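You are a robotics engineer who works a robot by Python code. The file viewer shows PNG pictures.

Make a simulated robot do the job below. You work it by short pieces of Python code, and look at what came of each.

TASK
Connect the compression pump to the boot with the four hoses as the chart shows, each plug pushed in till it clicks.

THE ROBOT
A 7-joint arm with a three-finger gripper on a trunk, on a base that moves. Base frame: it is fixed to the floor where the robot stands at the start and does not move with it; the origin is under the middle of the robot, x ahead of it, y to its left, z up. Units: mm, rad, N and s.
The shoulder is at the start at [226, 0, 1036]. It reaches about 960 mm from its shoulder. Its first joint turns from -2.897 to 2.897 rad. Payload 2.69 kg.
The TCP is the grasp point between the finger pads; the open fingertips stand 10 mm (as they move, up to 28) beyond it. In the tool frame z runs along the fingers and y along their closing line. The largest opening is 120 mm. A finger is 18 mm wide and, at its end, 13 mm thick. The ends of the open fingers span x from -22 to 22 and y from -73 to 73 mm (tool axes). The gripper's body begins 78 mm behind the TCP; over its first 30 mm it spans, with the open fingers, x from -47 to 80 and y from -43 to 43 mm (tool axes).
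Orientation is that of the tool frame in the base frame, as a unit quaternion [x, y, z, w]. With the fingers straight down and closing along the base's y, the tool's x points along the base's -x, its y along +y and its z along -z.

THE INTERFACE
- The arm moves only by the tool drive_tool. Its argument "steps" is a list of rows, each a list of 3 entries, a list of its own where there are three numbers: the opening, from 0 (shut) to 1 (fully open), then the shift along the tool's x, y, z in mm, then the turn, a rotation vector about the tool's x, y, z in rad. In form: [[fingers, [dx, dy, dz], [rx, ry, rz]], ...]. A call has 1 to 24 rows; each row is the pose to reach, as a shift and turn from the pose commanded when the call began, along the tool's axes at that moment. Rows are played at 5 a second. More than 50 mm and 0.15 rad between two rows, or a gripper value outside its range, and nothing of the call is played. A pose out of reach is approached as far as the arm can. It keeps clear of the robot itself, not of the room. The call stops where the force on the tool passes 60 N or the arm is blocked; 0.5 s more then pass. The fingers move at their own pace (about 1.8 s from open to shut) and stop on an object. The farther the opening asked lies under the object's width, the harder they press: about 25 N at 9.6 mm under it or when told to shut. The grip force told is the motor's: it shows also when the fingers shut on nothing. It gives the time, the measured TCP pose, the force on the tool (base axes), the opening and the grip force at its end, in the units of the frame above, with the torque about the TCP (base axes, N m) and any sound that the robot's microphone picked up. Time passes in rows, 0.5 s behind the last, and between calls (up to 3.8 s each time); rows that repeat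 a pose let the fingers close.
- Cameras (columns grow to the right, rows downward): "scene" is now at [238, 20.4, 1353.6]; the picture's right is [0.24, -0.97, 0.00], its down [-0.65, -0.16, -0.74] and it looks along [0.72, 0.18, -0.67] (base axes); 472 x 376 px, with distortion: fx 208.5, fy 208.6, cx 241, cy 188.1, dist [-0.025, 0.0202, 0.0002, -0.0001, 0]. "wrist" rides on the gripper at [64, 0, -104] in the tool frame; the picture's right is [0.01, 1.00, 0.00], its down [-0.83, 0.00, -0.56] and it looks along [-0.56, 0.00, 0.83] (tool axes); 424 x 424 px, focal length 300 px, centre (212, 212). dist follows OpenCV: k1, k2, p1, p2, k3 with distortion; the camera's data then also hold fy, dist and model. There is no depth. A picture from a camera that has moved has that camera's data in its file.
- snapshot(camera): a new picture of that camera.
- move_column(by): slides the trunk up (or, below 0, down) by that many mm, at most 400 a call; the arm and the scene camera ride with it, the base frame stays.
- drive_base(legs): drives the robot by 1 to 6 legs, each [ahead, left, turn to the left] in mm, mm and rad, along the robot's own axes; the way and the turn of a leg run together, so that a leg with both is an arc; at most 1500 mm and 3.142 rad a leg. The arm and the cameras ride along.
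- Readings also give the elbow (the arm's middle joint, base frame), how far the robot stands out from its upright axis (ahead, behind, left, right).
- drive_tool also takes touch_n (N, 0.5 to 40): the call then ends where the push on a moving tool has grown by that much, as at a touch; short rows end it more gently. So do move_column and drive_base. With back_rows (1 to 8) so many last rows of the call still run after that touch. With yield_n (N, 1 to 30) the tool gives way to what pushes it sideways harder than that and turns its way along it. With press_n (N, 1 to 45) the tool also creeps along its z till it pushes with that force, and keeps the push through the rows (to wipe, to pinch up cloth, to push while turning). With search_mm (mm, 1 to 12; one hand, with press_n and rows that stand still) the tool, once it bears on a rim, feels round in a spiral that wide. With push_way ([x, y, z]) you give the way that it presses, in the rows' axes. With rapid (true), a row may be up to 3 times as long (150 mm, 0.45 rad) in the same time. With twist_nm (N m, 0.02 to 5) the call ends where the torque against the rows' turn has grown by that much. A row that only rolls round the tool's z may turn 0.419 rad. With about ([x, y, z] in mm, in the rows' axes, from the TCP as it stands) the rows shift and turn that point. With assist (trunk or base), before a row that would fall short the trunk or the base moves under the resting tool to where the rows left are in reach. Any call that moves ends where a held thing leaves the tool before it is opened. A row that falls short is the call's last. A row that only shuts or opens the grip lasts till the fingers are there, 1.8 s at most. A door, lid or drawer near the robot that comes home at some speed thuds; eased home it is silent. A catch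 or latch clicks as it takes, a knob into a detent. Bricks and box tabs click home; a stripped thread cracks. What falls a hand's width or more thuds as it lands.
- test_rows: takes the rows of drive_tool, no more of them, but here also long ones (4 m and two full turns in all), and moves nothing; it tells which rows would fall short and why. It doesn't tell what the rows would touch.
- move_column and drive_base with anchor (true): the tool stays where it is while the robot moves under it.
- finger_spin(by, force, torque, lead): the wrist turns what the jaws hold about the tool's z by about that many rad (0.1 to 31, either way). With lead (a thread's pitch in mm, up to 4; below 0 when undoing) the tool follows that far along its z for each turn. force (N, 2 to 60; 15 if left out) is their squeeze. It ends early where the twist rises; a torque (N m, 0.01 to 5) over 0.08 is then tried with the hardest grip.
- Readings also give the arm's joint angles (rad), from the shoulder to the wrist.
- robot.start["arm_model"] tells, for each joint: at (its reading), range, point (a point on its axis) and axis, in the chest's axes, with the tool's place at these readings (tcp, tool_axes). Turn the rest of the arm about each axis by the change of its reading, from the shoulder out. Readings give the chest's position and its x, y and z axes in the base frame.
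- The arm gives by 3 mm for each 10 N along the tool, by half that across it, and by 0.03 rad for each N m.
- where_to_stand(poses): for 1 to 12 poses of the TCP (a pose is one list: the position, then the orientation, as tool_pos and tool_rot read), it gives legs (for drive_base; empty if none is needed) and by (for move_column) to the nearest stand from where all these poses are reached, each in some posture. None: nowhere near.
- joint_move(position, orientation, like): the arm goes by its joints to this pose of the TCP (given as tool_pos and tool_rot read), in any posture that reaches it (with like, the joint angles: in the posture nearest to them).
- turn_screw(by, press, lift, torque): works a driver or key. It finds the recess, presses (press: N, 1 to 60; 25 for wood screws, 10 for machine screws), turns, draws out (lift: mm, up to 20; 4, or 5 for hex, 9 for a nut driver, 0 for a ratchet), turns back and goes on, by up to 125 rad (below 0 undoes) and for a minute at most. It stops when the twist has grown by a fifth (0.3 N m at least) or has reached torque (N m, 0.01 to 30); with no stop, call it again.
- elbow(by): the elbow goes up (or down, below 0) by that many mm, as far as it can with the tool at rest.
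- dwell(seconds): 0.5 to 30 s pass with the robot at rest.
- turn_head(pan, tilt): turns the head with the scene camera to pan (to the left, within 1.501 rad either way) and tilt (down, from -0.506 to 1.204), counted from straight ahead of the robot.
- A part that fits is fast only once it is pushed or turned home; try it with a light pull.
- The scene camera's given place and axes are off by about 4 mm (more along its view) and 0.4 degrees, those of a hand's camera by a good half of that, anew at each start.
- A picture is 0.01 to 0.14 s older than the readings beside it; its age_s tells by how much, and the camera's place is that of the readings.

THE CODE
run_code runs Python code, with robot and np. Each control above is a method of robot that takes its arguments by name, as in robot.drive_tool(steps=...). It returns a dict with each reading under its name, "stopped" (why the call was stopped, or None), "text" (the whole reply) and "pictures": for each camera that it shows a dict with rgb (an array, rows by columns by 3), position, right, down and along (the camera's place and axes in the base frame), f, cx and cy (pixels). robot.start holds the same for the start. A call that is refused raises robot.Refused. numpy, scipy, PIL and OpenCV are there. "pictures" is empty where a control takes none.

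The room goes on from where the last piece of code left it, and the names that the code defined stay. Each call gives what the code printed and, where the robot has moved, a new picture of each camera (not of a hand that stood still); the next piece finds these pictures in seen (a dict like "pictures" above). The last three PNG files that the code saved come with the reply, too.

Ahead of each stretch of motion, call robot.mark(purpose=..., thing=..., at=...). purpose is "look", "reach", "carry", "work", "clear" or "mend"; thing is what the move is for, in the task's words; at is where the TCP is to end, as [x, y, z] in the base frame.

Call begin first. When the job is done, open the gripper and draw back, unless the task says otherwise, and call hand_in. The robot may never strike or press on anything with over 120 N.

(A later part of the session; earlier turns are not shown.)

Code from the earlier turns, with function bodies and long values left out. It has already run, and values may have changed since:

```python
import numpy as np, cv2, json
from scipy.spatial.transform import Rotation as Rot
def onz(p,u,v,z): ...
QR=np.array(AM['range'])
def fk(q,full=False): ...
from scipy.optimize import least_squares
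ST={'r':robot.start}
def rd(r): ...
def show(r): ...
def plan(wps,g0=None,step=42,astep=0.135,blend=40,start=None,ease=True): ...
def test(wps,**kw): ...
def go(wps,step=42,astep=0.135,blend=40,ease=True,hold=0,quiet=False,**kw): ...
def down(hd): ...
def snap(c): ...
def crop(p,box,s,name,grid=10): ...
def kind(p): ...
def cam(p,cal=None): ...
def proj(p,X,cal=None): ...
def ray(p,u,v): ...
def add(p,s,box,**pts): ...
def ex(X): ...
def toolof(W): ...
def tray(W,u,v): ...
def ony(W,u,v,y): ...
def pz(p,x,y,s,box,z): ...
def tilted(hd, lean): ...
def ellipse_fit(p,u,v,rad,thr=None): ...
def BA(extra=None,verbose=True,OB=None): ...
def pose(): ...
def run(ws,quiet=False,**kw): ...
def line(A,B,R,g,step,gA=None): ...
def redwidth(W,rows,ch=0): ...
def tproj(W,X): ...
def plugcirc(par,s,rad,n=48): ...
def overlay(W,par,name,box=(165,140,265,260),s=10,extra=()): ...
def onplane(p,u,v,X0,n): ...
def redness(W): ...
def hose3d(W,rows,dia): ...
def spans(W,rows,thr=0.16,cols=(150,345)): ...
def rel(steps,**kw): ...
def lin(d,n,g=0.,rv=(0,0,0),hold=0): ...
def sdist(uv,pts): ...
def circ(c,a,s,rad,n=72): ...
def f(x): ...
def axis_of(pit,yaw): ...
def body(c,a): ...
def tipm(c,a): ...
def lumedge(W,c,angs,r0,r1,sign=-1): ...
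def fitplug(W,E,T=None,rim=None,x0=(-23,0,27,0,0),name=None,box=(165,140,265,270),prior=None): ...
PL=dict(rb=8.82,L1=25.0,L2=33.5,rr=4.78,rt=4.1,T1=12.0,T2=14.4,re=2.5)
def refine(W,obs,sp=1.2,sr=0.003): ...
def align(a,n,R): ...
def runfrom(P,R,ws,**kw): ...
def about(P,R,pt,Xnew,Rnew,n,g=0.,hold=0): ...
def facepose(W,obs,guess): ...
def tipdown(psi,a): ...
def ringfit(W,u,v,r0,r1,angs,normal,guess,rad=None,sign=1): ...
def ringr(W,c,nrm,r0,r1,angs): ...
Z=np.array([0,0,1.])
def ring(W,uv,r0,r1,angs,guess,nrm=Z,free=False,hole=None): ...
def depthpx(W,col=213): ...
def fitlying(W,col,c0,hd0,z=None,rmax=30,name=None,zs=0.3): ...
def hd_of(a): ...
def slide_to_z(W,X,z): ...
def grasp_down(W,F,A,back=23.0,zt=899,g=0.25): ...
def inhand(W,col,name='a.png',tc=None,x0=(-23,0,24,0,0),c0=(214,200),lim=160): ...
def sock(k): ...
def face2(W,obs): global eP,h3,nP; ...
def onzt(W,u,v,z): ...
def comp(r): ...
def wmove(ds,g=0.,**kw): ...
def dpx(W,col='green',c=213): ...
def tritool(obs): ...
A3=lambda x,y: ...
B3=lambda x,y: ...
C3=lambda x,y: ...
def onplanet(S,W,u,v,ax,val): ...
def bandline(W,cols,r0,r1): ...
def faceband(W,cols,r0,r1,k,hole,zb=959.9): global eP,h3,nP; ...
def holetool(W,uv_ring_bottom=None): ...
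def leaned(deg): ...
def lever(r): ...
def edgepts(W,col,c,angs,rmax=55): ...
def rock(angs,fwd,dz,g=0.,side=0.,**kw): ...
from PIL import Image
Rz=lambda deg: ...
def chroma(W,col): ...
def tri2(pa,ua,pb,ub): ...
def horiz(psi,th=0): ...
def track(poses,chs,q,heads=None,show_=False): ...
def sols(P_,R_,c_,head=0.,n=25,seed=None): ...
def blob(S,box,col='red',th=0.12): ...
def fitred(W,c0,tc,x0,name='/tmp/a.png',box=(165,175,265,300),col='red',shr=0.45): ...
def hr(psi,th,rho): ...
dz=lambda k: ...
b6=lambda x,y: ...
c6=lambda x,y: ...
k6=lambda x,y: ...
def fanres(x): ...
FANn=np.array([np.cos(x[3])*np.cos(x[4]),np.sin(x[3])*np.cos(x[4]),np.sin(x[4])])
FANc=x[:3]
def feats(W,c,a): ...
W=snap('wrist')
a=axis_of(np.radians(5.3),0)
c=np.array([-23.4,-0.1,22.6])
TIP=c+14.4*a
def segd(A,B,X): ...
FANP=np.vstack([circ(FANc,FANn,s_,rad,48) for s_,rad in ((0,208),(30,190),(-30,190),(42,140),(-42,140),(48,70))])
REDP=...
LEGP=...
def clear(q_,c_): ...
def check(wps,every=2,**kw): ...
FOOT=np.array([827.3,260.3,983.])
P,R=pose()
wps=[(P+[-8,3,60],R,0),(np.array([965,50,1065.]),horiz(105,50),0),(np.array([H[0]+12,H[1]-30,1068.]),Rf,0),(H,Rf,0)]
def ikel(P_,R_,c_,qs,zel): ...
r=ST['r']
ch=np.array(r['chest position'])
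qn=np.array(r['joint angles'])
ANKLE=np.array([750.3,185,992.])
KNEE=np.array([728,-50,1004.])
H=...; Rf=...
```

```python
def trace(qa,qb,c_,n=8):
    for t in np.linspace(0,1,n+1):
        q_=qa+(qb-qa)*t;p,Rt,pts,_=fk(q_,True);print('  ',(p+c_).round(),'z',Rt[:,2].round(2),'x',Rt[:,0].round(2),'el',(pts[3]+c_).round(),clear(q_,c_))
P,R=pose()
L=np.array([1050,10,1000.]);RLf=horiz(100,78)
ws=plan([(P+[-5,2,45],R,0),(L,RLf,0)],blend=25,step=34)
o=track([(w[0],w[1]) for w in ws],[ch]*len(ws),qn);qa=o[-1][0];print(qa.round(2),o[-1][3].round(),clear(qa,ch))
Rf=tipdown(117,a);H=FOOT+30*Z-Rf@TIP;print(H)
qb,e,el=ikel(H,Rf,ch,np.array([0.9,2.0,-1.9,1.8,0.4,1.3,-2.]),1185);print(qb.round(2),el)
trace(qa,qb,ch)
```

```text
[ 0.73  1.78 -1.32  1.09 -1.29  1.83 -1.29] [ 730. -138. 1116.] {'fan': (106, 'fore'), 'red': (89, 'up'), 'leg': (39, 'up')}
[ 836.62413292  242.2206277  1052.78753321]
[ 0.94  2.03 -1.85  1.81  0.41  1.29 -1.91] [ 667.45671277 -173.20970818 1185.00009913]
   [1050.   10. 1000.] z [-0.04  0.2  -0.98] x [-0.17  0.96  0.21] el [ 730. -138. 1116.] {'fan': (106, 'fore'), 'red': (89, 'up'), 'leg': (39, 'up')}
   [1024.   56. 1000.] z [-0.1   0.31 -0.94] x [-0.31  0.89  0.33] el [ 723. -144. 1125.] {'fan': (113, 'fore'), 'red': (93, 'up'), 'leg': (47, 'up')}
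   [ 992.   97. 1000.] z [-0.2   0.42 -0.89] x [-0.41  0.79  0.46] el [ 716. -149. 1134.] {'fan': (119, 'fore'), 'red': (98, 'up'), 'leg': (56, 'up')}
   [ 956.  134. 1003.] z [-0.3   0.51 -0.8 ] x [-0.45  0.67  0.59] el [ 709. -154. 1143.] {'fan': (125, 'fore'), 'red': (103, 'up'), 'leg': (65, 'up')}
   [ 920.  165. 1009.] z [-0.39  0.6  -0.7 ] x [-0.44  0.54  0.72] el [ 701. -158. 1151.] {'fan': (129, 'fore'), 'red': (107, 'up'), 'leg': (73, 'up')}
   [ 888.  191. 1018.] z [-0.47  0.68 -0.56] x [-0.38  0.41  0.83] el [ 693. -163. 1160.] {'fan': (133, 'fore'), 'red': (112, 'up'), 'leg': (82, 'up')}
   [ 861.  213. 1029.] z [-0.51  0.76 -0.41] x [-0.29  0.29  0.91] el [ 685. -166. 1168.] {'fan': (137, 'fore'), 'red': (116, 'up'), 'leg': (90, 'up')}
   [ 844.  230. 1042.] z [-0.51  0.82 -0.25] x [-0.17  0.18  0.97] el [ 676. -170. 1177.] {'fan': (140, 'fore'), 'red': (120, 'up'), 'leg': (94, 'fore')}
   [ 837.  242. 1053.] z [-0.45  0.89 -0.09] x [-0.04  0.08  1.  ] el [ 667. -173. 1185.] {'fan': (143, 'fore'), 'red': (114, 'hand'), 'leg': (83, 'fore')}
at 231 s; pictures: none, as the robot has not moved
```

```python
L=np.array([1050,5,1040.]);RLf=horiz(100,76)
robot.mark(purpose='carry',thing='yellow plug to the FOOT socket',at=H.round().tolist())
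r=go([(P+[-5,2,45],R,0),(L,RLf,0)],blend=25,step=36)
qa=np.array(r['joint angles']);ch=np.array(r['chest position'])
trace(qa,qb,ch,4)
assert not r['stopped'] and r['finger_gap']>15
r=rd(robot.joint_move(position=H.tolist(),orientation=Rot.from_matrix(Rf).as_quat().tolist(),like=qb.tolist()));show(r)
W=snap('wrist');S=snap('scene')
Image.fromarray(W['rgb']).resize((848,848),Image.LANCZOS).save('/tmp/w.png');Image.fromarray(S['rgb']).resize((944,752),Image.LANCZOS).save('/tmp/s.png')
print(proj(W,FOOT))
```

```text
{'stopped': None, 'time': 233.1, 'tool_pos': [1053.4, 4.8, 1036.3], 'tool_rot': [0.639, 0.759, 0.079, -0.096], 'contact_force': [-0.4, -0.4, -0.9], 'torque': [-0.03, -0.01, 0.03], 'finger_gap': 17.6, 'grasp_force': 24.9, 'joint angles': [0.688, 1.822, -1.299, 0.97, -1.25, 1.892, -1.333], 'elbow': [735.3, -126.3, 1133.4]}
{"joints allow a turn about the tool's z of": [4.538, -1.571]}
   [1053.    8. 1035.] z [-0.05  0.24 -0.97] x [-0.17  0.95  0.24] el [ 736. -123. 1133.] {'fan': (118, 'fore'), 'red': (84, 'up'), 'leg': (49, 'up')}
   [1002.   95. 1030.] z [-0.19  0.44 -0.88] x [-0.42  0.77  0.47] el [ 721. -137. 1146.] {'fan': (128, 'fore'), 'red': (95, 'up'), 'leg': (62, 'up')}
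   [ 932.  164. 1029.] z [-0.38  0.61 -0.7 ] x [-0.46  0.53  0.71] el [ 705. -151. 1159.] {'fan': (135, 'fore'), 'red': (105, 'up'), 'leg': (76, 'up')}
   [ 869.  213. 1039.] z [-0.51  0.76 -0.41] x [-0.31  0.29  0.91] el [ 687. -163. 1172.] {'fan': (139, 'fore'), 'red': (115, 'up'), 'leg': (91, 'up')}
   [ 837.  242. 1053.] z [-0.45  0.89 -0.09] x [-0.04  0.08  1.  ] el [ 668. -173. 1185.] {'fan': (142, 'fore'), 'red': (114, 'hand'), 'leg': (83, 'fore')}
{'stopped': None, 'time': 235.8, 'tool_pos': [836.0, 241.7, 1053.2], 'tool_rot': [0.384, 0.628, 0.353, -0.577], 'contact_force': [0.0, 0.0, -0.6], 'torque': [0.0, 0.02, -0.02], 'finger_gap': 17.6, 'grasp_force': 24.6, 'joint angles': [0.953, 1.941, -1.768, 1.813, 0.316, 1.258, -1.824], 'elbow': [670.9, -186.8, 1158.1]}
[213.49889735 277.51557   ]
at 236 s; pictures: scene, wrist, w.png, s.png
```

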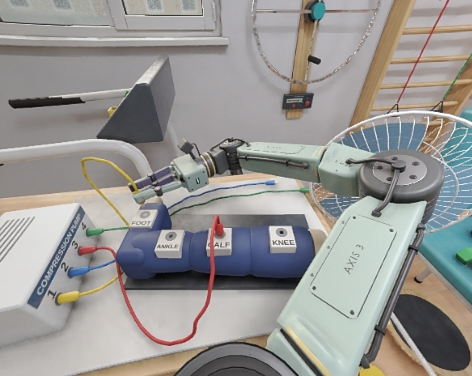

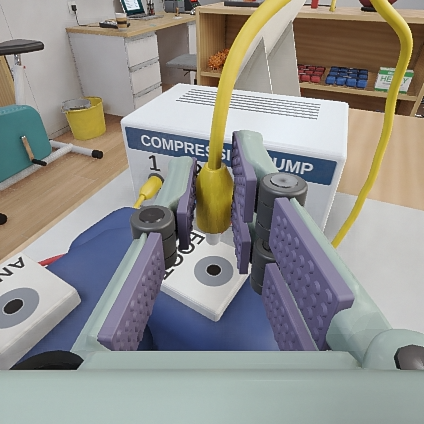

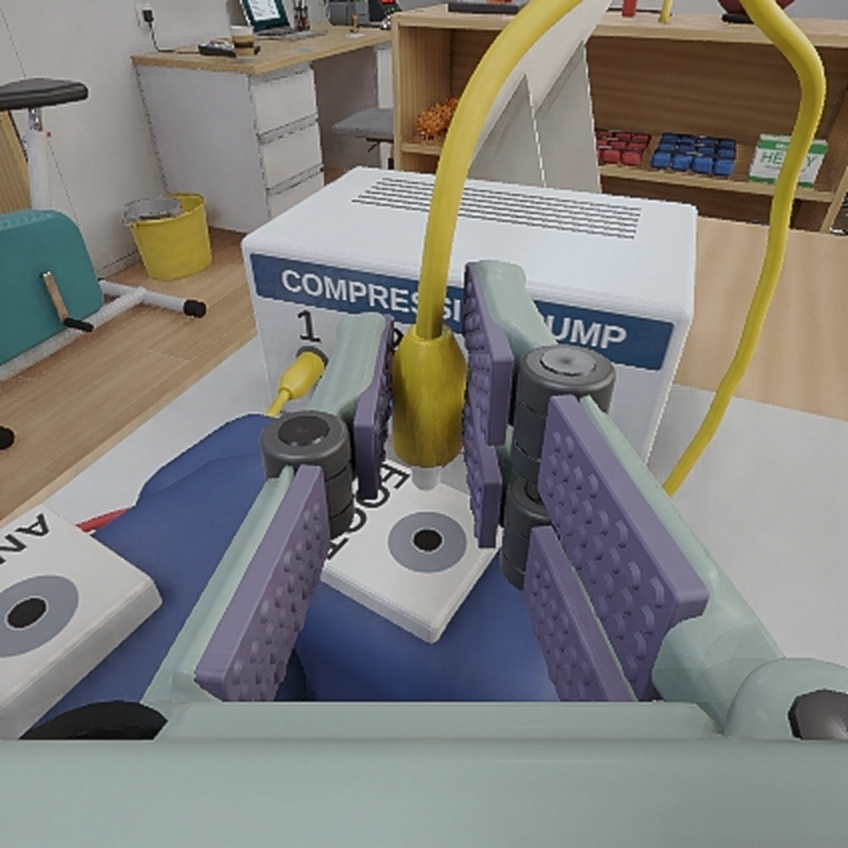

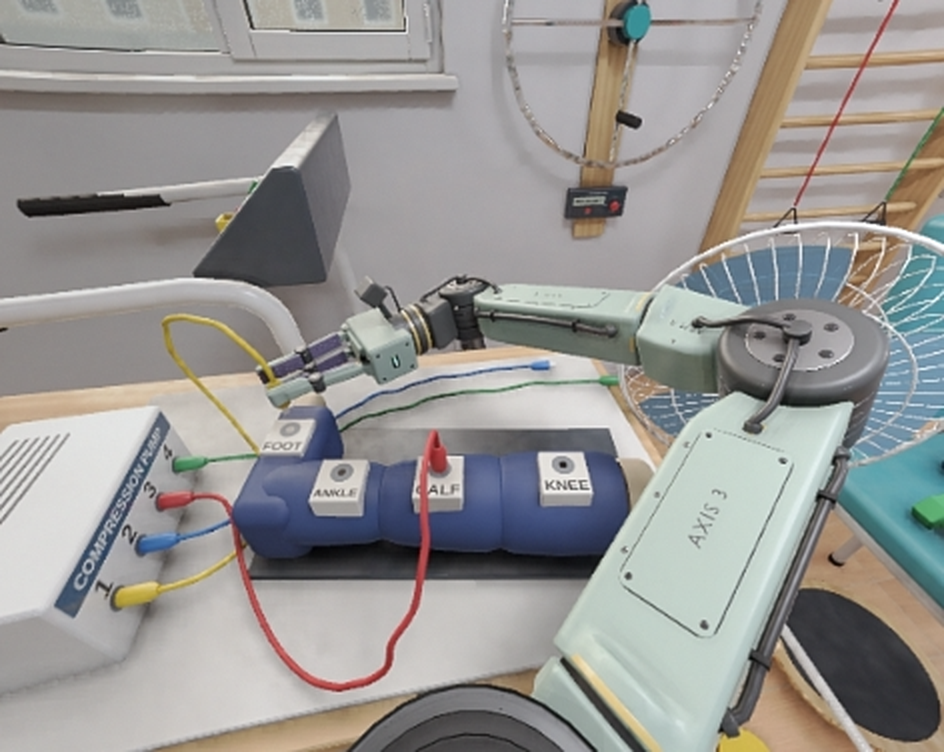

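```python
W=snap('wrist');P,R=toolof(W);print(P,pose()[0])
X=ring(W,(213.3,271),11,25,list(range(0,360,12)),FOOT,nrm=Z,hole=(213.3,269.8))
print('in tool',(R.T@(X-P)).round(1))
X2=ring(W,(213.3,271),11,25,list(range(0,360,12)),FOOT,nrm=Z,free=True)
for z in (981,983,985,987): print(z,onz(W,213.3,269.8,z),onz(W,13.5,306,z+9))
crop(W,(180,155,250,295),8,'/tmp/a.png')
print(tri2(W,(213.3,269.8),S,(144.6,215.3)))
```

```text
[ 836.76879947  241.34689673 1053.3825728 ] [ 836.38439974  241.52344837 1053.2912864 ]
ring [826.4 262.3 987. ] [0.2 0.3 0.4] tilt [0. 0.] rms 0.6
in tool [-64.    0.3  29.1]
ring [826.7 261.7 987.8] [0.3 0.6 0.7] tilt [0.002 0.015] rms 0.37
981 [823.7 267.2 981. ] [743.7 189.6 990. ]
983 [824.4 265.7 983. ] [745.6 189.1 992. ]
985 [825.2 264.2 985. ] [747.6 188.6 994. ]
987 [826.  262.6 987. ] [749.5 188.1 996. ]
(array([825.6, 261.3, 985.6]), np.float64(3.9))
at 236 s; pictures: a.png
```

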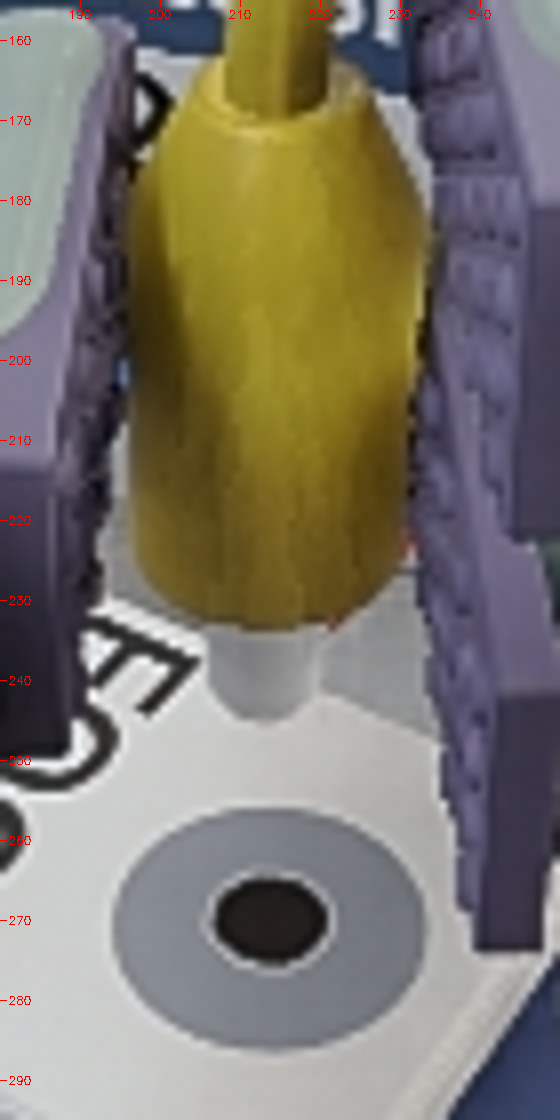

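```python
Xh=P+R@np.array([-64,0.45,29.1]);FOOT=Xh.copy()
TIP=np.array([-37.5,-0.25,23.9]);a=axis_of(np.radians(5.3),np.radians(-0.5))
Rn=align(a,-Z,R)
ws=about(P,R,TIP,Xh+3.5*Z,Rn,4,hold=1)
robot.mark(purpose='work',thing='yellow plug into the FOOT socket',at=(Xh-14*Z-Rn@TIP).round().tolist())
r=runfrom(P,R,ws)
W=snap('wrist');crop(W,(180,205,250,275),13,'/tmp/a.png')
P,R=toolof(W);print(proj(W,Xh),proj(W,P+R@TIP),proj(W,P+R@TIP-3.5*Z))
```

```text
{'stopped': None, 'time': 237.3, 'tool_pos': [836.1, 244.4, 1029.4], 'tool_rot': [0.385, 0.632, 0.353, -0.573], 'contact_force': [-0.1, -0.3, 0.0], 'torque': [-0.02, -0.01, -0.02], 'finger_gap': 17.6, 'grasp_force': 24.3, 'joint angles': [0.951, 1.862, -1.761, 1.822, 0.229, 1.223, -1.806], 'elbow': [673.9, -193.3, 1131.8]}
{"joints allow a turn about the tool's z of": [5.061, -2.269]}
[214.71669192 244.78437969] [213.09085486 242.15342854] [213.02297957 246.6437624 ]
at 237 s; pictures: scene, wrist, a.png
```

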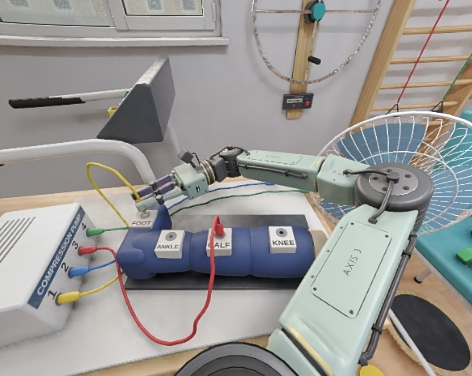

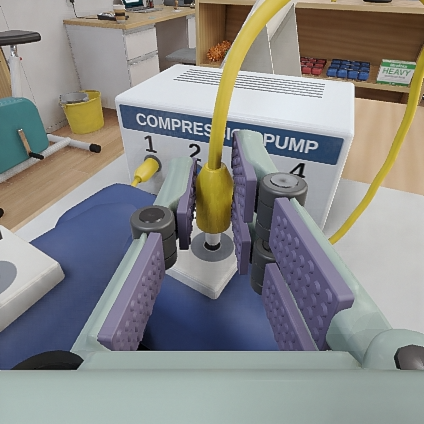

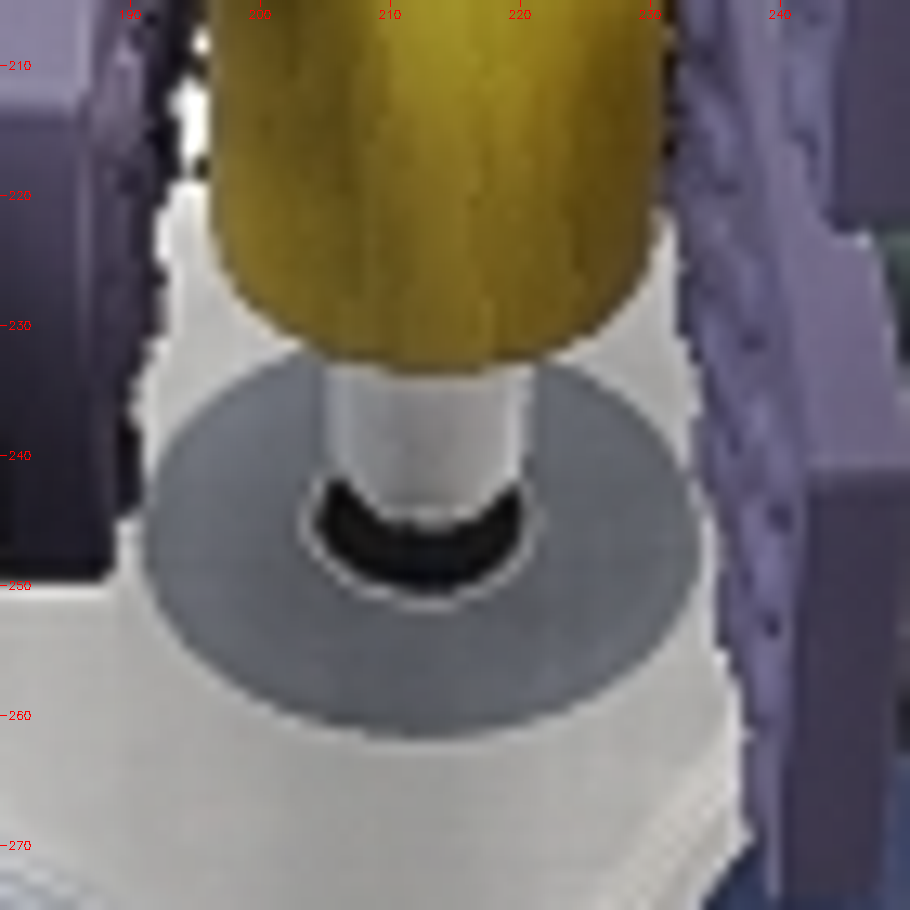

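```python
def vcomp(r):
    F=np.array(r.get('mean force',r['contact_force']));return 'F %s heard %s'%(F.round(1),r.get('heard'))
off=R@np.array([0,-0.3,0.])
ds=[off-k*Z for k in (2,4,6,8,10,12,14,16,18,20,21.5,21.5,21.5)]
r=wmove(ds,touch_n=20);print(vcomp(r),r['elbow'])
W=snap('wrist');crop(W,(180,185,250,265),12,'/tmp/a.png')
```

```text
None [834.5, 244.5, 1012.9] 17.6 [0.07, 0.06, -0.02] axial -0.6 side 0.5 up 9.8 heard snap
F [ 0.5 -0.5  9.8] heard snap [675.7, -192.1, 1118.7]
at 240 s; pictures: scene, wrist, a.png
```

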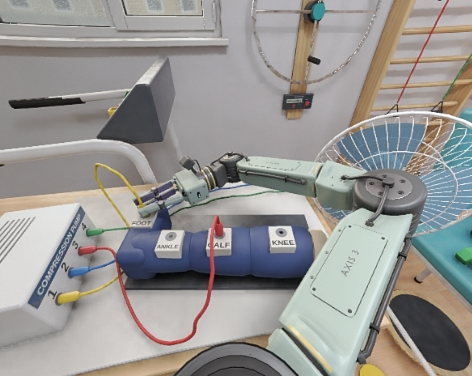

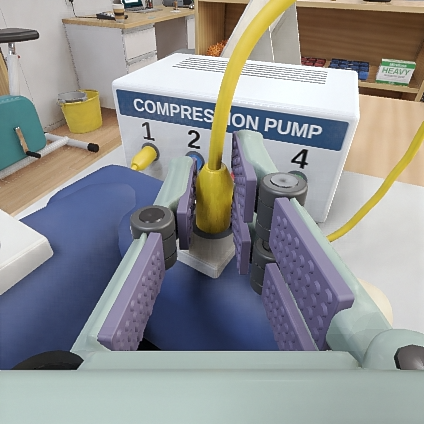

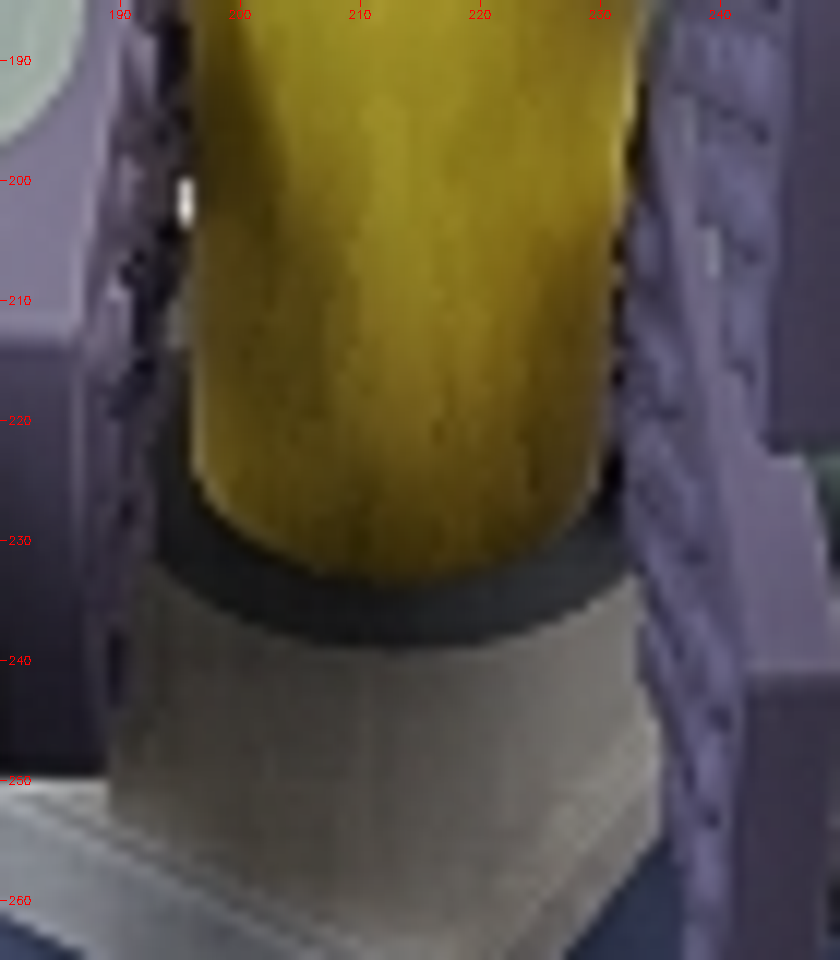

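```python
robot.mark(purpose='work',thing='yellow plug in FOOT: light pull to check',at=[835,244,1014])
r=wmove([2.5*Z,4.6*Z,6*Z,6*Z,6*Z]);print(vcomp(r))
W=snap('wrist');crop(W,(180,185,250,265),10,'/tmp/a.png')
if r.get('heard') is None:
    r=wmove([-2.5*Z,-4*Z,-4*Z]);print(vcomp(r))
    P,R=pose();robot.mark(purpose='clear',thing='yellow plug in FOOT',at=(P-60*R[:,2]+25*Z).round().tolist())
    r=rel([[0.,(R.T@(1.6*Z)).round(2).tolist(),[0,0,0]],[0.25,(R.T@(2.2*Z)).round(2).tolist(),[0,0,0]]])
    W=snap('wrist');crop(W,(180,185,250,265),10,'/tmp/b.png')
```

```text
None [834.3, 244.8, 1013.1] 17.6 [0.0, -0.06, -0.03] axial 2.5 side -0.0 up -6.4 heard None
F [-0.3  2.5 -6.4] heard None
None [834.4, 244.6, 1013.0] 17.6 [0.02, 0.01, -0.02] axial -0.3 side 0.6 up 5.3 heard None
F [ 0.6 -0.2  5.3] heard None
{'stopped': None, 'time': 242.7, 'tool_pos': [835.8, 245.3, 1011.2], 'tool_rot': [0.382, 0.633, 0.355, -0.572], 'contact_force': [-0.6, 0.2, -0.3], 'torque': [-0.01, -0.01, 0.01], 'finger_gap': 30.3, 'grasp_force': 0.1, 'joint angles': [0.948, 1.829, -1.784, 1.827, 0.202, 1.21, -1.833], 'elbow': [677.1, -196.7, 1121.7]}
{"joints allow a turn about the tool's z of": [5.061, -2.094]}
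at 243 s; pictures: scene, wrist, a.png, b.png
```

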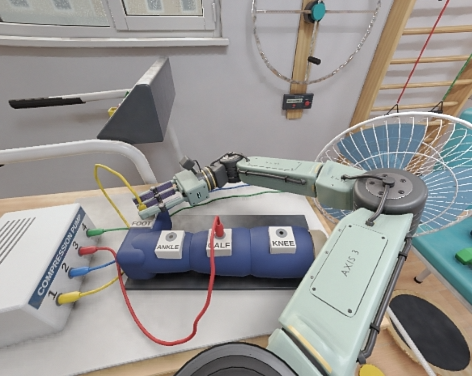

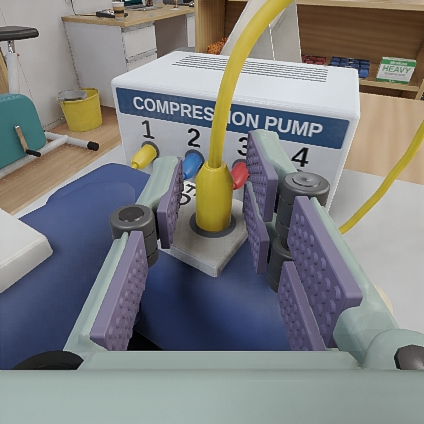

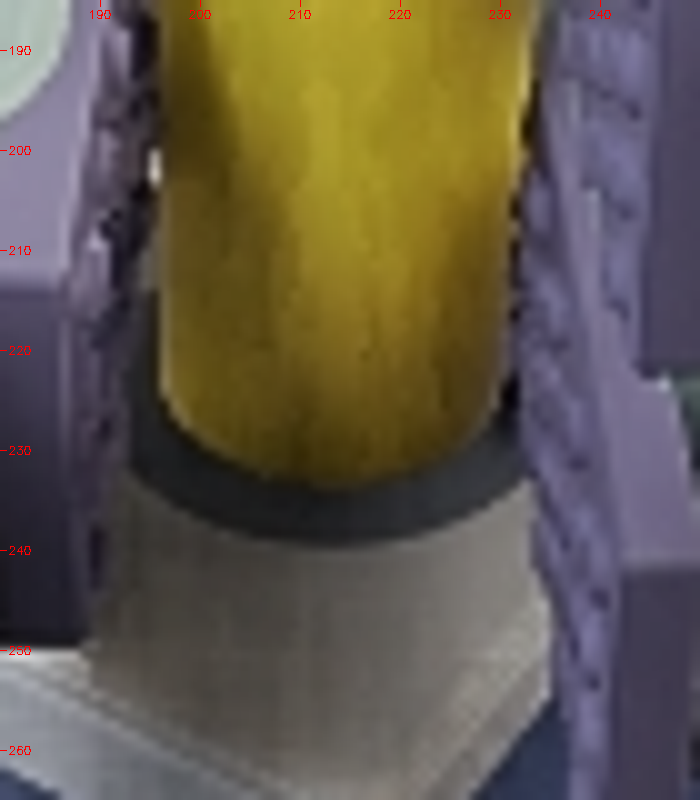

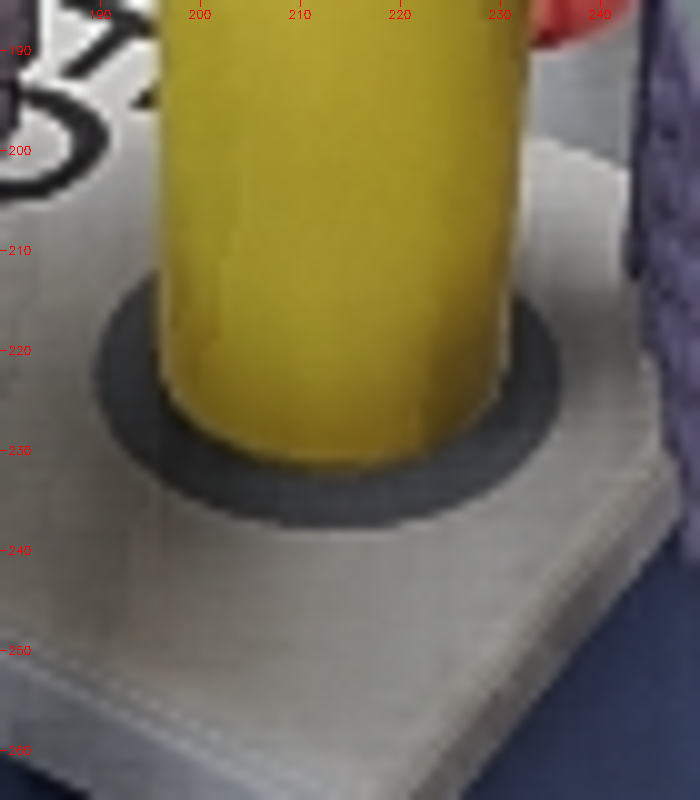

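```python
S=snap('scene');crop(S,(230,165,330,205),9,'/tmp/a.png')
print('blue',onz(S,274.5,182.6,877),onz(S,266,183.2,877),'green',onz(S,309,190.3,877))
bA=np.array([np.cos(np.radians(-88)),np.sin(np.radians(-88)),0]);bF=np.array([1055,-124,877.])
G=bF-25*bA;G[2]=936;Rg=down(hd_of(bA))
P,R=pose()
wps=[(P-45*R[:,2]+12*Z,R,0.25),(np.array([990,20,1000.]),horiz(98,62),0.25),(G,Rg,0.25)]
check(wps,blend=35,step=38)
```

```text
blue [1051.7 -121.9  877. ] [1051.4  -89.8  877. ] green [ 996.1 -234.2  877. ]
14 rows; every row is in reach
   [ 845.  227. 1018.] [ 0.97  1.84 -1.78  1.78  0.2   1.27 -1.82] 0.0 [ 673. -198. 1124.] {'fan': (112, 'fore'), 'red': (112, 'hand'), 'leg': (43, 'fore')}
   [ 880.  172. 1022.] [ 1.    1.94 -1.8   1.66  0.14  1.37 -1.76] 0.0 [ 657. -196. 1160.] {'fan': (93, 'fore'), 'red': (129, 'hand'), 'leg': (85, 'fore')}
   [ 914.  125. 1016.] [ 1.    2.07 -1.85  1.55  0.03  1.4  -1.71] 0.0 [ 648. -181. 1200.] {'fan': (95, 'fore'), 'red': (132, 'up'), 'leg': (124, 'up')}
   [ 948.   78. 1009.] [ 0.98  2.15 -1.9   1.45 -0.13  1.41 -1.65] 0.0 [ 645. -165. 1225.] {'fan': (104, 'fore'), 'red': (133, 'up'), 'leg': (136, 'up')}
   [ 982.   31. 1001.] [ 0.96  2.15 -1.86  1.37 -0.38  1.41 -1.53] 0.0 [ 649. -161. 1226.] {'fan': (112, 'fore'), 'red': (131, 'up'), 'leg': (135, 'up')}
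   [1015.  -27.  975.] [ 0.89  2.15 -1.94  1.27 -0.6   1.42 -1.49] 0.0 [ 666. -147. 1224.] {'fan': (109, 'fore'), 'red': (125, 'up'), 'leg': (128, 'up')}
   [1047.  -86.  943.] [ 0.78  2.14 -2.09  1.16 -0.78  1.4  -1.47] 0.0 [ 690. -129. 1215.] {'fan': (99, 'hand'), 'red': (113, 'up'), 'leg': (115, 'up')}
   [1054.  -99.  936.] [ 0.76  2.13 -2.12  1.13 -0.83  1.39 -1.46] 0.0 [ 696. -124. 1211.] {'fan': (97, 'hand'), 'red': (110, 'up'), 'leg': (112, 'up')}
at 243 s; pictures: scene, wrist, a.png
```

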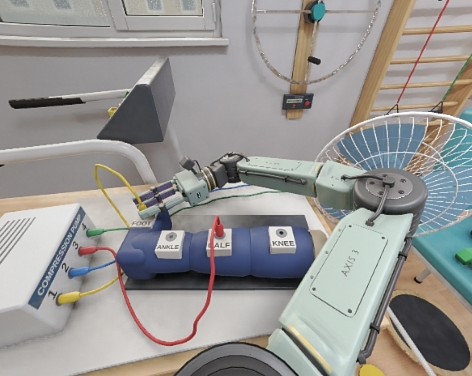

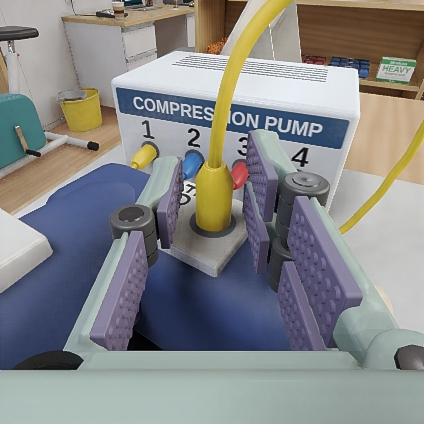

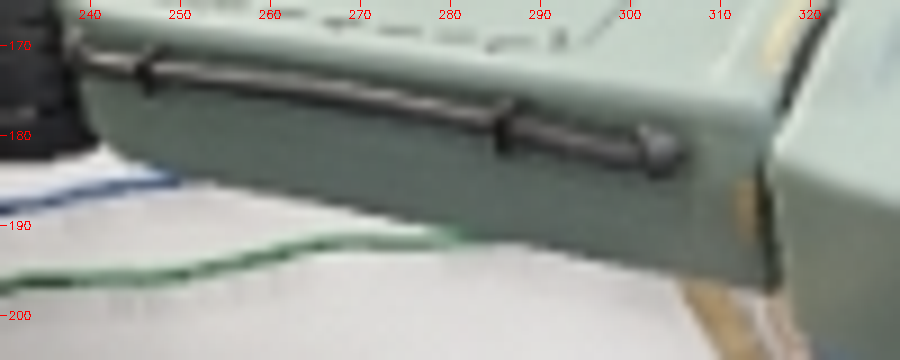

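```python
robot.mark(purpose='reach',thing='blue hose, plug for the boot',at=G.round().tolist())
r=go(wps,blend=35,step=38,hold=2)
W=snap('wrist');uv=proj(W,bF-16*bA);print(uv)
Image.fromarray(W['rgb']).resize((848,848),Image.LANCZOS).save('/tmp/w.png')
```

```text
{'stopped': None, 'time': 246.0, 'tool_pos': [1053.8, -98.4, 938.8], 'tool_rot': [0.694, 0.72, -0.002, -0.002], 'contact_force': [-1.0, -0.5, -0.1], 'torque': [-0.01, 0.0, 0.02], 'finger_gap': 30.3, 'grasp_force': 0.1, 'joint angles': [0.824, 1.965, -1.799, 1.122, -1.117, 1.555, -1.365], 'elbow': [697.8, -151.7, 1168.8]}
{'mean force': [0.06, -0.38, -0.1], "joints allow a turn about the tool's z of": [4.363, -1.571]}
[213.89478582 163.06962934]
at 246 s; pictures: scene, wrist, w.png
```

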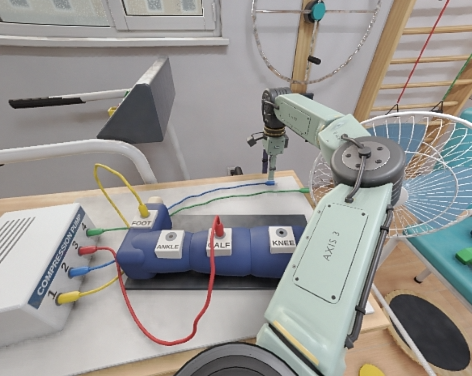

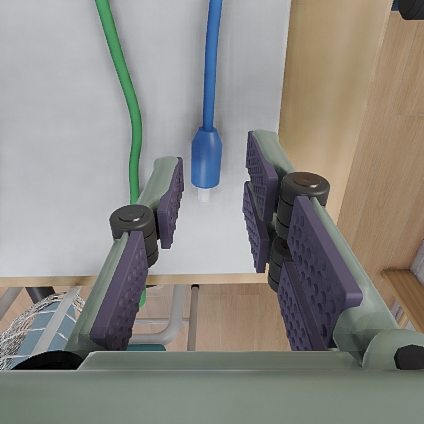

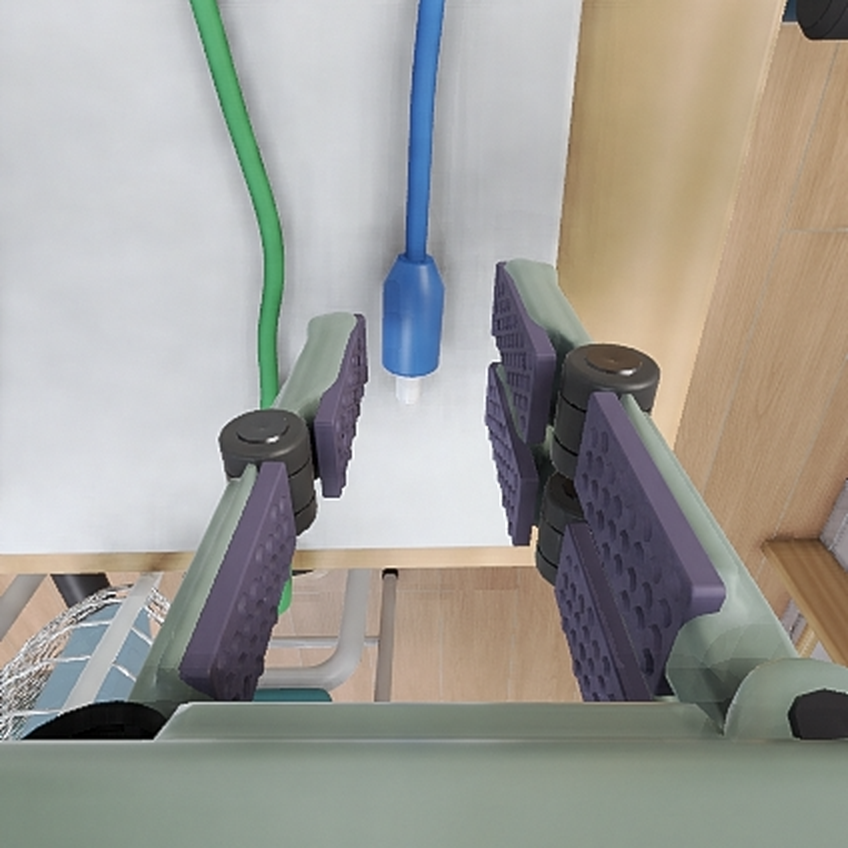

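```python
W=snap('wrist');W_blue=W
bF,bA=fitlying(W,'blue',(206.5,160),-91,z=877,rmax=36,name='/tmp/b.png')
print(slide_to_z(W,bF,877))
r=grasp_down(W,bF,bA,back=25.0,zt=900,g=0.25)
W=snap('wrist');crop(W,(150,130,280,290),6,'/tmp/a.png')
```

```text
blue front [1049.5 -120.8  876.4] heading -91.1 rms 0.59
[1049.52354919 -120.46485216  877.        ]
{'stopped': "stopped in row 13: the force on the tool changed by as much as was asked; the commanded pose now lies on the row's line, as far along as the tool got", 'time': 249.5, 'tool_pos': [1051.5, -94.8, 901.2], 'tool_rot': [0.715, 0.7, 0.0, 0.003], 'contact_force': [0.1, 0.6, 0.2], 'torque': [0.0, 0.05, 0.02], 'finger_gap': 30.3, 'grasp_force': 0.1, 'joint angles': [0.857, 1.904, -1.773, 1.204, -1.192, 1.506, -1.255], 'elbow': [697.7, -170.7, 1145.1]}
{"joints allow a turn about the tool's z of": [4.363, -1.745], 'stopped in row 13': "the force on the tool changed by as much as was asked; the commanded pose now lies on the row's line, as far along as the tool got"}
at 249 s; pictures: scene, wrist, b.png, a.png
```

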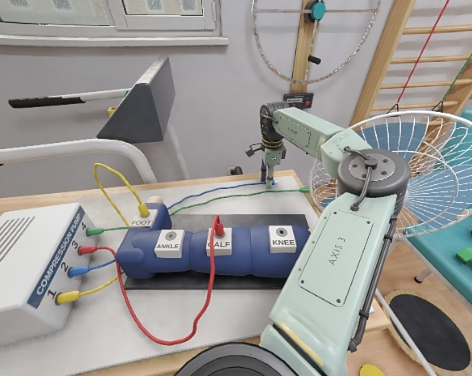

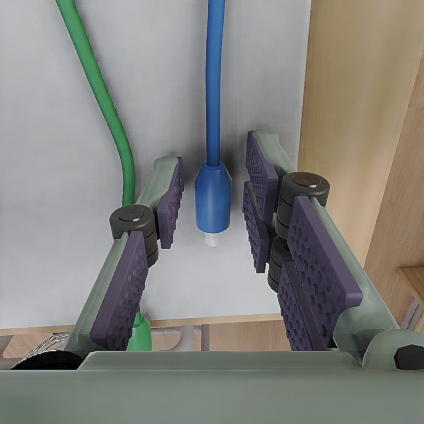

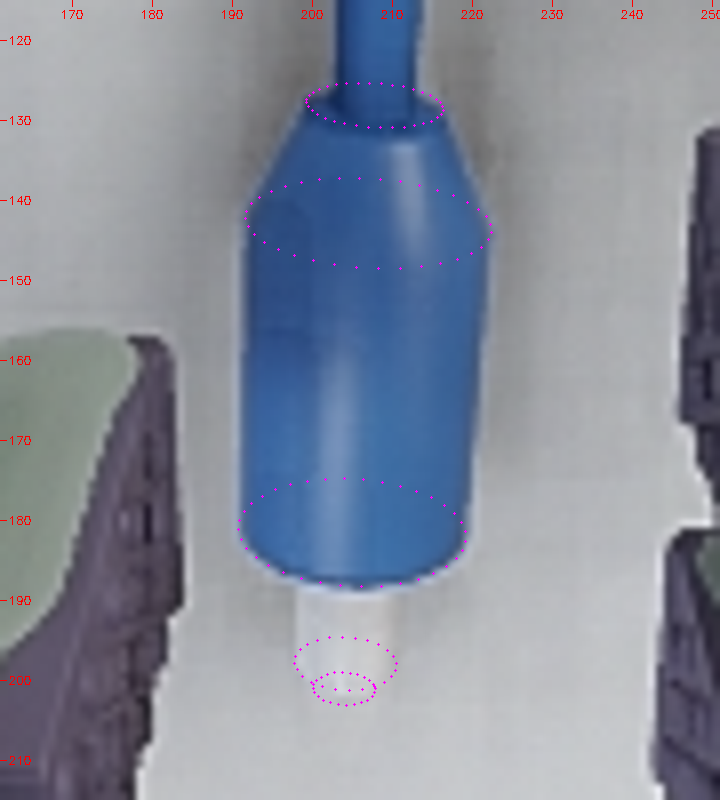

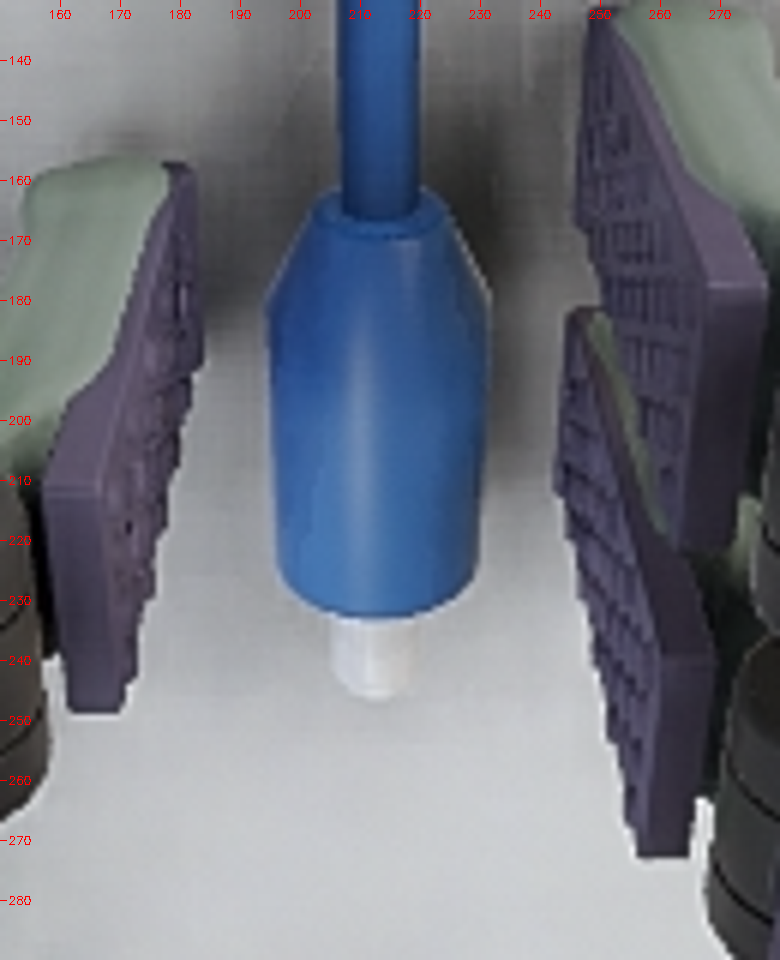

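```python
r=rel([[0.19,[0.8,-0.4,1.4],[0,0,0]]]+[[0,[0.8,-0.4,2.7],[0,0,0]]]*3)
W=snap('wrist');crop(W,(185,155,245,255),10,'/tmp/a.png')
ANKLE=np.array([750,186.5,995.]);a=axis_of(0.002,0);TIP=np.array([-38.6,-0.2,22.6])
ch=np.array(r['chest position']);qn=np.array(r['joint angles']);P,R=pose()
L=np.array([1005,-60,1045.]);RLf=horiz(105,76)
wl=[(P+[-4,2,45],R,0),(L,RLf,0)]
ws=plan(wl,blend=25,step=36);o=track([(w[0],w[1]) for w in ws],[ch]*len(ws),qn);qa=o[-1][0]
Rf=tipdown(138,a);H=ANKLE+28*Z-Rf@TIP;print(H)
qb,e,el=ikel(H,Rf,ch,np.array([0.9,2.0,-1.9,1.8,0.4,1.6,-2.]),1205);print(qb.round(2),el)
trace(qa,qb,ch)
```

```text
{'stopped': None, 'time': 250.3, 'tool_pos': [1049.6, -93.9, 900.2], 'tool_rot': [0.715, 0.7, 0.0, 0.002], 'contact_force': [-2.8, -1.5, 3.5], 'torque': [-0.05, 0.03, -0.02], 'finger_gap': 17.7, 'grasp_force': 24.8, 'joint angles': [0.857, 1.904, -1.775, 1.21, -1.192, 1.506, -1.25], 'elbow': [695.7, -167.3, 1145.9]}
{'mean force': [-1.88, -1.47, 3.11], "joints allow a turn about the tool's z of": [4.363, -1.745]}
[ 766.87149484  171.57796435 1061.64512277]
[ 0.93  2.1  -1.96  1.81  0.4   1.73 -2.03] [ 661.27215676 -164.00380932 1204.99979502]
   [1005.  -60. 1045.] z [-0.06  0.23 -0.97] x [-0.25  0.94  0.24] el [ 673. -167. 1185.] {'fan': (113, 'fore'), 'red': (121, 'up'), 'leg': (104, 'up')}
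   [ 978.  -16. 1032.] z [-0.18  0.32 -0.93] x [-0.35  0.86  0.36] el [ 672. -166. 1187.] {'fan': (116, 'fore'), 'red': (121, 'up'), 'leg': (106, 'up')}
   [ 945.   24. 1023.] z [-0.3   0.39 -0.87] x [-0.42  0.76  0.49] el [ 671. -166. 1190.] {'fan': (120, 'fore'), 'red': (122, 'up'), 'leg': (108, 'up')}
   [ 910.   59. 1018.] z [-0.43  0.46 -0.78] x [-0.44  0.65  0.62] el [ 669. -166. 1192.] {'fan': (122, 'fore'), 'red': (123, 'up'), 'leg': (110, 'up')}
   [ 875.   90. 1018.] z [-0.54  0.51 -0.66] x [-0.41  0.53  0.75] el [ 668. -165. 1195.] {'fan': (125, 'fore'), 'red': (123, 'up'), 'leg': (112, 'up')}
   [ 841.  116. 1023.] z [-0.64  0.56 -0.52] x [-0.35  0.4   0.85] el [ 666. -165. 1197.] {'fan': (127, 'fore'), 'red': (118, 'hand'), 'leg': (106, 'hand')}
   [ 811.  138. 1032.] z [-0.71  0.6  -0.36] x [-0.25  0.26  0.93] el [ 665. -165. 1200.] {'fan': (130, 'fore'), 'red': (93, 'hand'), 'leg': (86, 'hand')}
   [ 785.  157. 1046.] z [-0.75  0.64 -0.18] x [-0.13  0.13  0.98] el [ 663. -164. 1202.] {'fan': (134, 'fore'), 'red': (72, 'hand'), 'leg': (67, 'hand')}
   [ 767.  172. 1062.] z [-0.74  0.67 -0.  ] x [-0.  0.  1.] el [ 661. -164. 1205.] {'fan': (138, 'fore'), 'red': (57, 'hand'), 'leg': (55, 'hand')}
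at 250 s; pictures: scene, wrist, a.png
```

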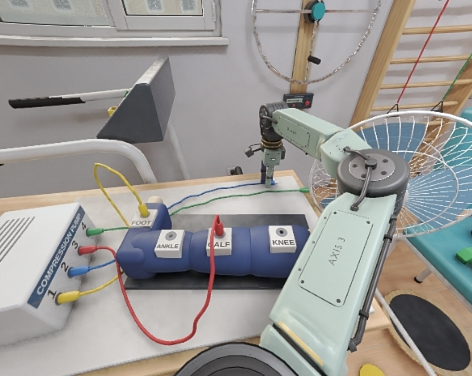

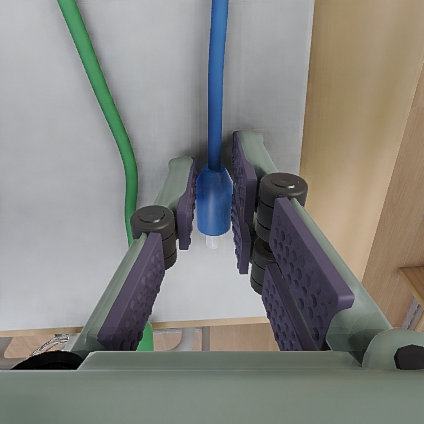

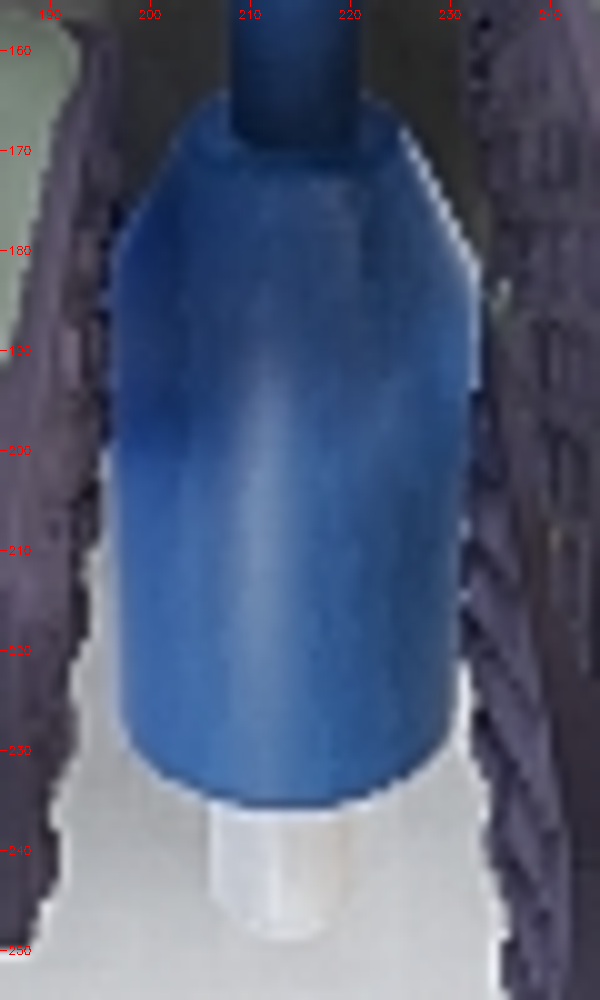

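```python
a=axis_of(np.radians(1.3),np.radians(-0.8));TIP=np.array([-39.6,-0.4,22.9])
L=np.array([1005,-60,1075.])
wl=[(P+[-4,2,45],R,0),(L,RLf,0)]
Rf=tipdown(138,a);H=ANKLE+34*Z-Rf@TIP;print(H)
qb,e,el=ikel(H,Rf,ch,qb,1215)
robot.mark(purpose='carry',thing='blue plug to the ANKLE socket',at=H.round().tolist())
r=go(wl,blend=25,step=38)
qa=np.array(r['joint angles']);ch=np.array(r['chest position'])
lo=[]
for t in np.linspace(0,1,21):
    p,Rt=fk(qa+(qb-qa)*t);X=p+ch+Rt@TIP
    if X[0]<800: lo.append(X.round())
print(lo)
assert not r['stopped'] and r['finger_gap']>15 and min(x[2] for x in lo)>1004
r=rd(robot.joint_move(position=H.tolist(),orientation=Rot.from_matrix(Rf).as_quat().tolist(),like=qb.tolist()));show(r)
W=snap('wrist');S=snap('scene')
Image.fromarray(W['rgb']).resize((848,848),Image.LANCZOS).save('/tmp/w.png');Image.fromarray(S['rgb']).resize((944,752),Image.LANCZOS).save('/tmp/s.png')
print(proj(W,ANKLE))
```

```text
[ 766.24123504  171.66564248 1069.11102244]
{'stopped': None, 'time': 252.1, 'tool_pos': [1005.4, -60.6, 1072.2], 'tool_rot': [0.603, 0.789, 0.073, -0.098], 'contact_force': [-0.4, 1.3, -0.2], 'torque': [0.02, -0.03, 0.05], 'finger_gap': 17.7, 'grasp_force': 24.6, 'joint angles': [0.878, 2.026, -1.515, 1.038, -0.941, 1.847, -1.548], 'elbow': [680.6, -159.0, 1194.4]}
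{"joints allow a turn about the tool's z of": [4.538, -1.396]}
[array([ 794.,  151., 1004.]), array([ 781.,  161., 1009.]), array([ 770.,  170., 1015.]), array([ 759.,  178., 1022.]), array([ 750.,  186., 1029.])]
Traceback (most recent call last):
  File "code164", line 14, in <module>
    assert not r['stopped'] and r['finger_gap']>15 and min(x[2] for x in lo)>1004
           ^^^^^^^^^^^^^^^^^^^^^^^^^^^^^^^^^^^^^^^^^^^^^^^^^^^^^^^^^^^^^^^^^^^^^^
AssertionError
at 252 s; pictures: scene, wrist
```

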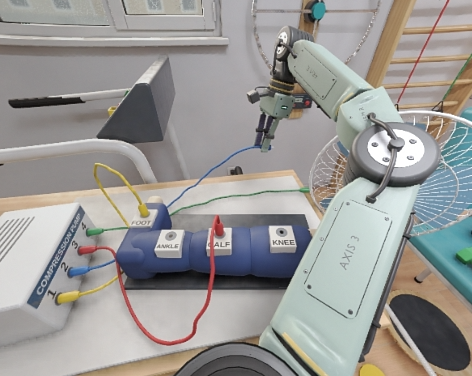

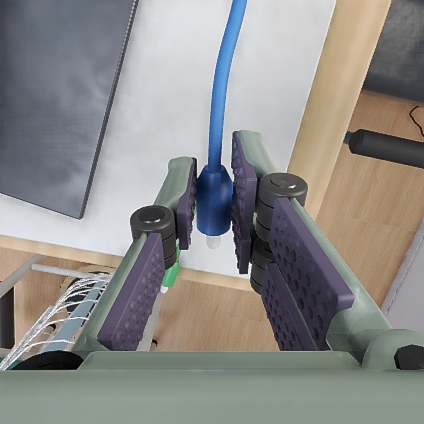

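```python
r=rd(robot.joint_move(position=H.tolist(),orientation=Rot.from_matrix(Rf).as_quat().tolist(),like=qb.tolist()));show(r)
W=snap('wrist');S=snap('scene')
Image.fromarray(W['rgb']).resize((848,848),Image.LANCZOS).save('/tmp/w.png');Image.fromarray(S['rgb']).resize((944,752),Image.LANCZOS).save('/tmp/s.png')
print(proj(W,ANKLE))
```

```text
{'stopped': None, 'time': 254.4, 'tool_pos': [765.7, 171.8, 1069.3], 'tool_rot': [0.251, 0.668, 0.255, -0.652], 'contact_force': [-0.2, -0.4, 0.7], 'torque': [-0.04, 0.0, 0.02], 'finger_gap': 17.7, 'grasp_force': 24.9, 'joint angles': [0.97, 2.021, -1.84, 1.81, 0.333, 1.695, -1.932], 'elbow': [660.1, -184.5, 1181.3]}
[213.70108688 288.98961092]
at 254 s; pictures: scene, wrist, w.png, s.png
```

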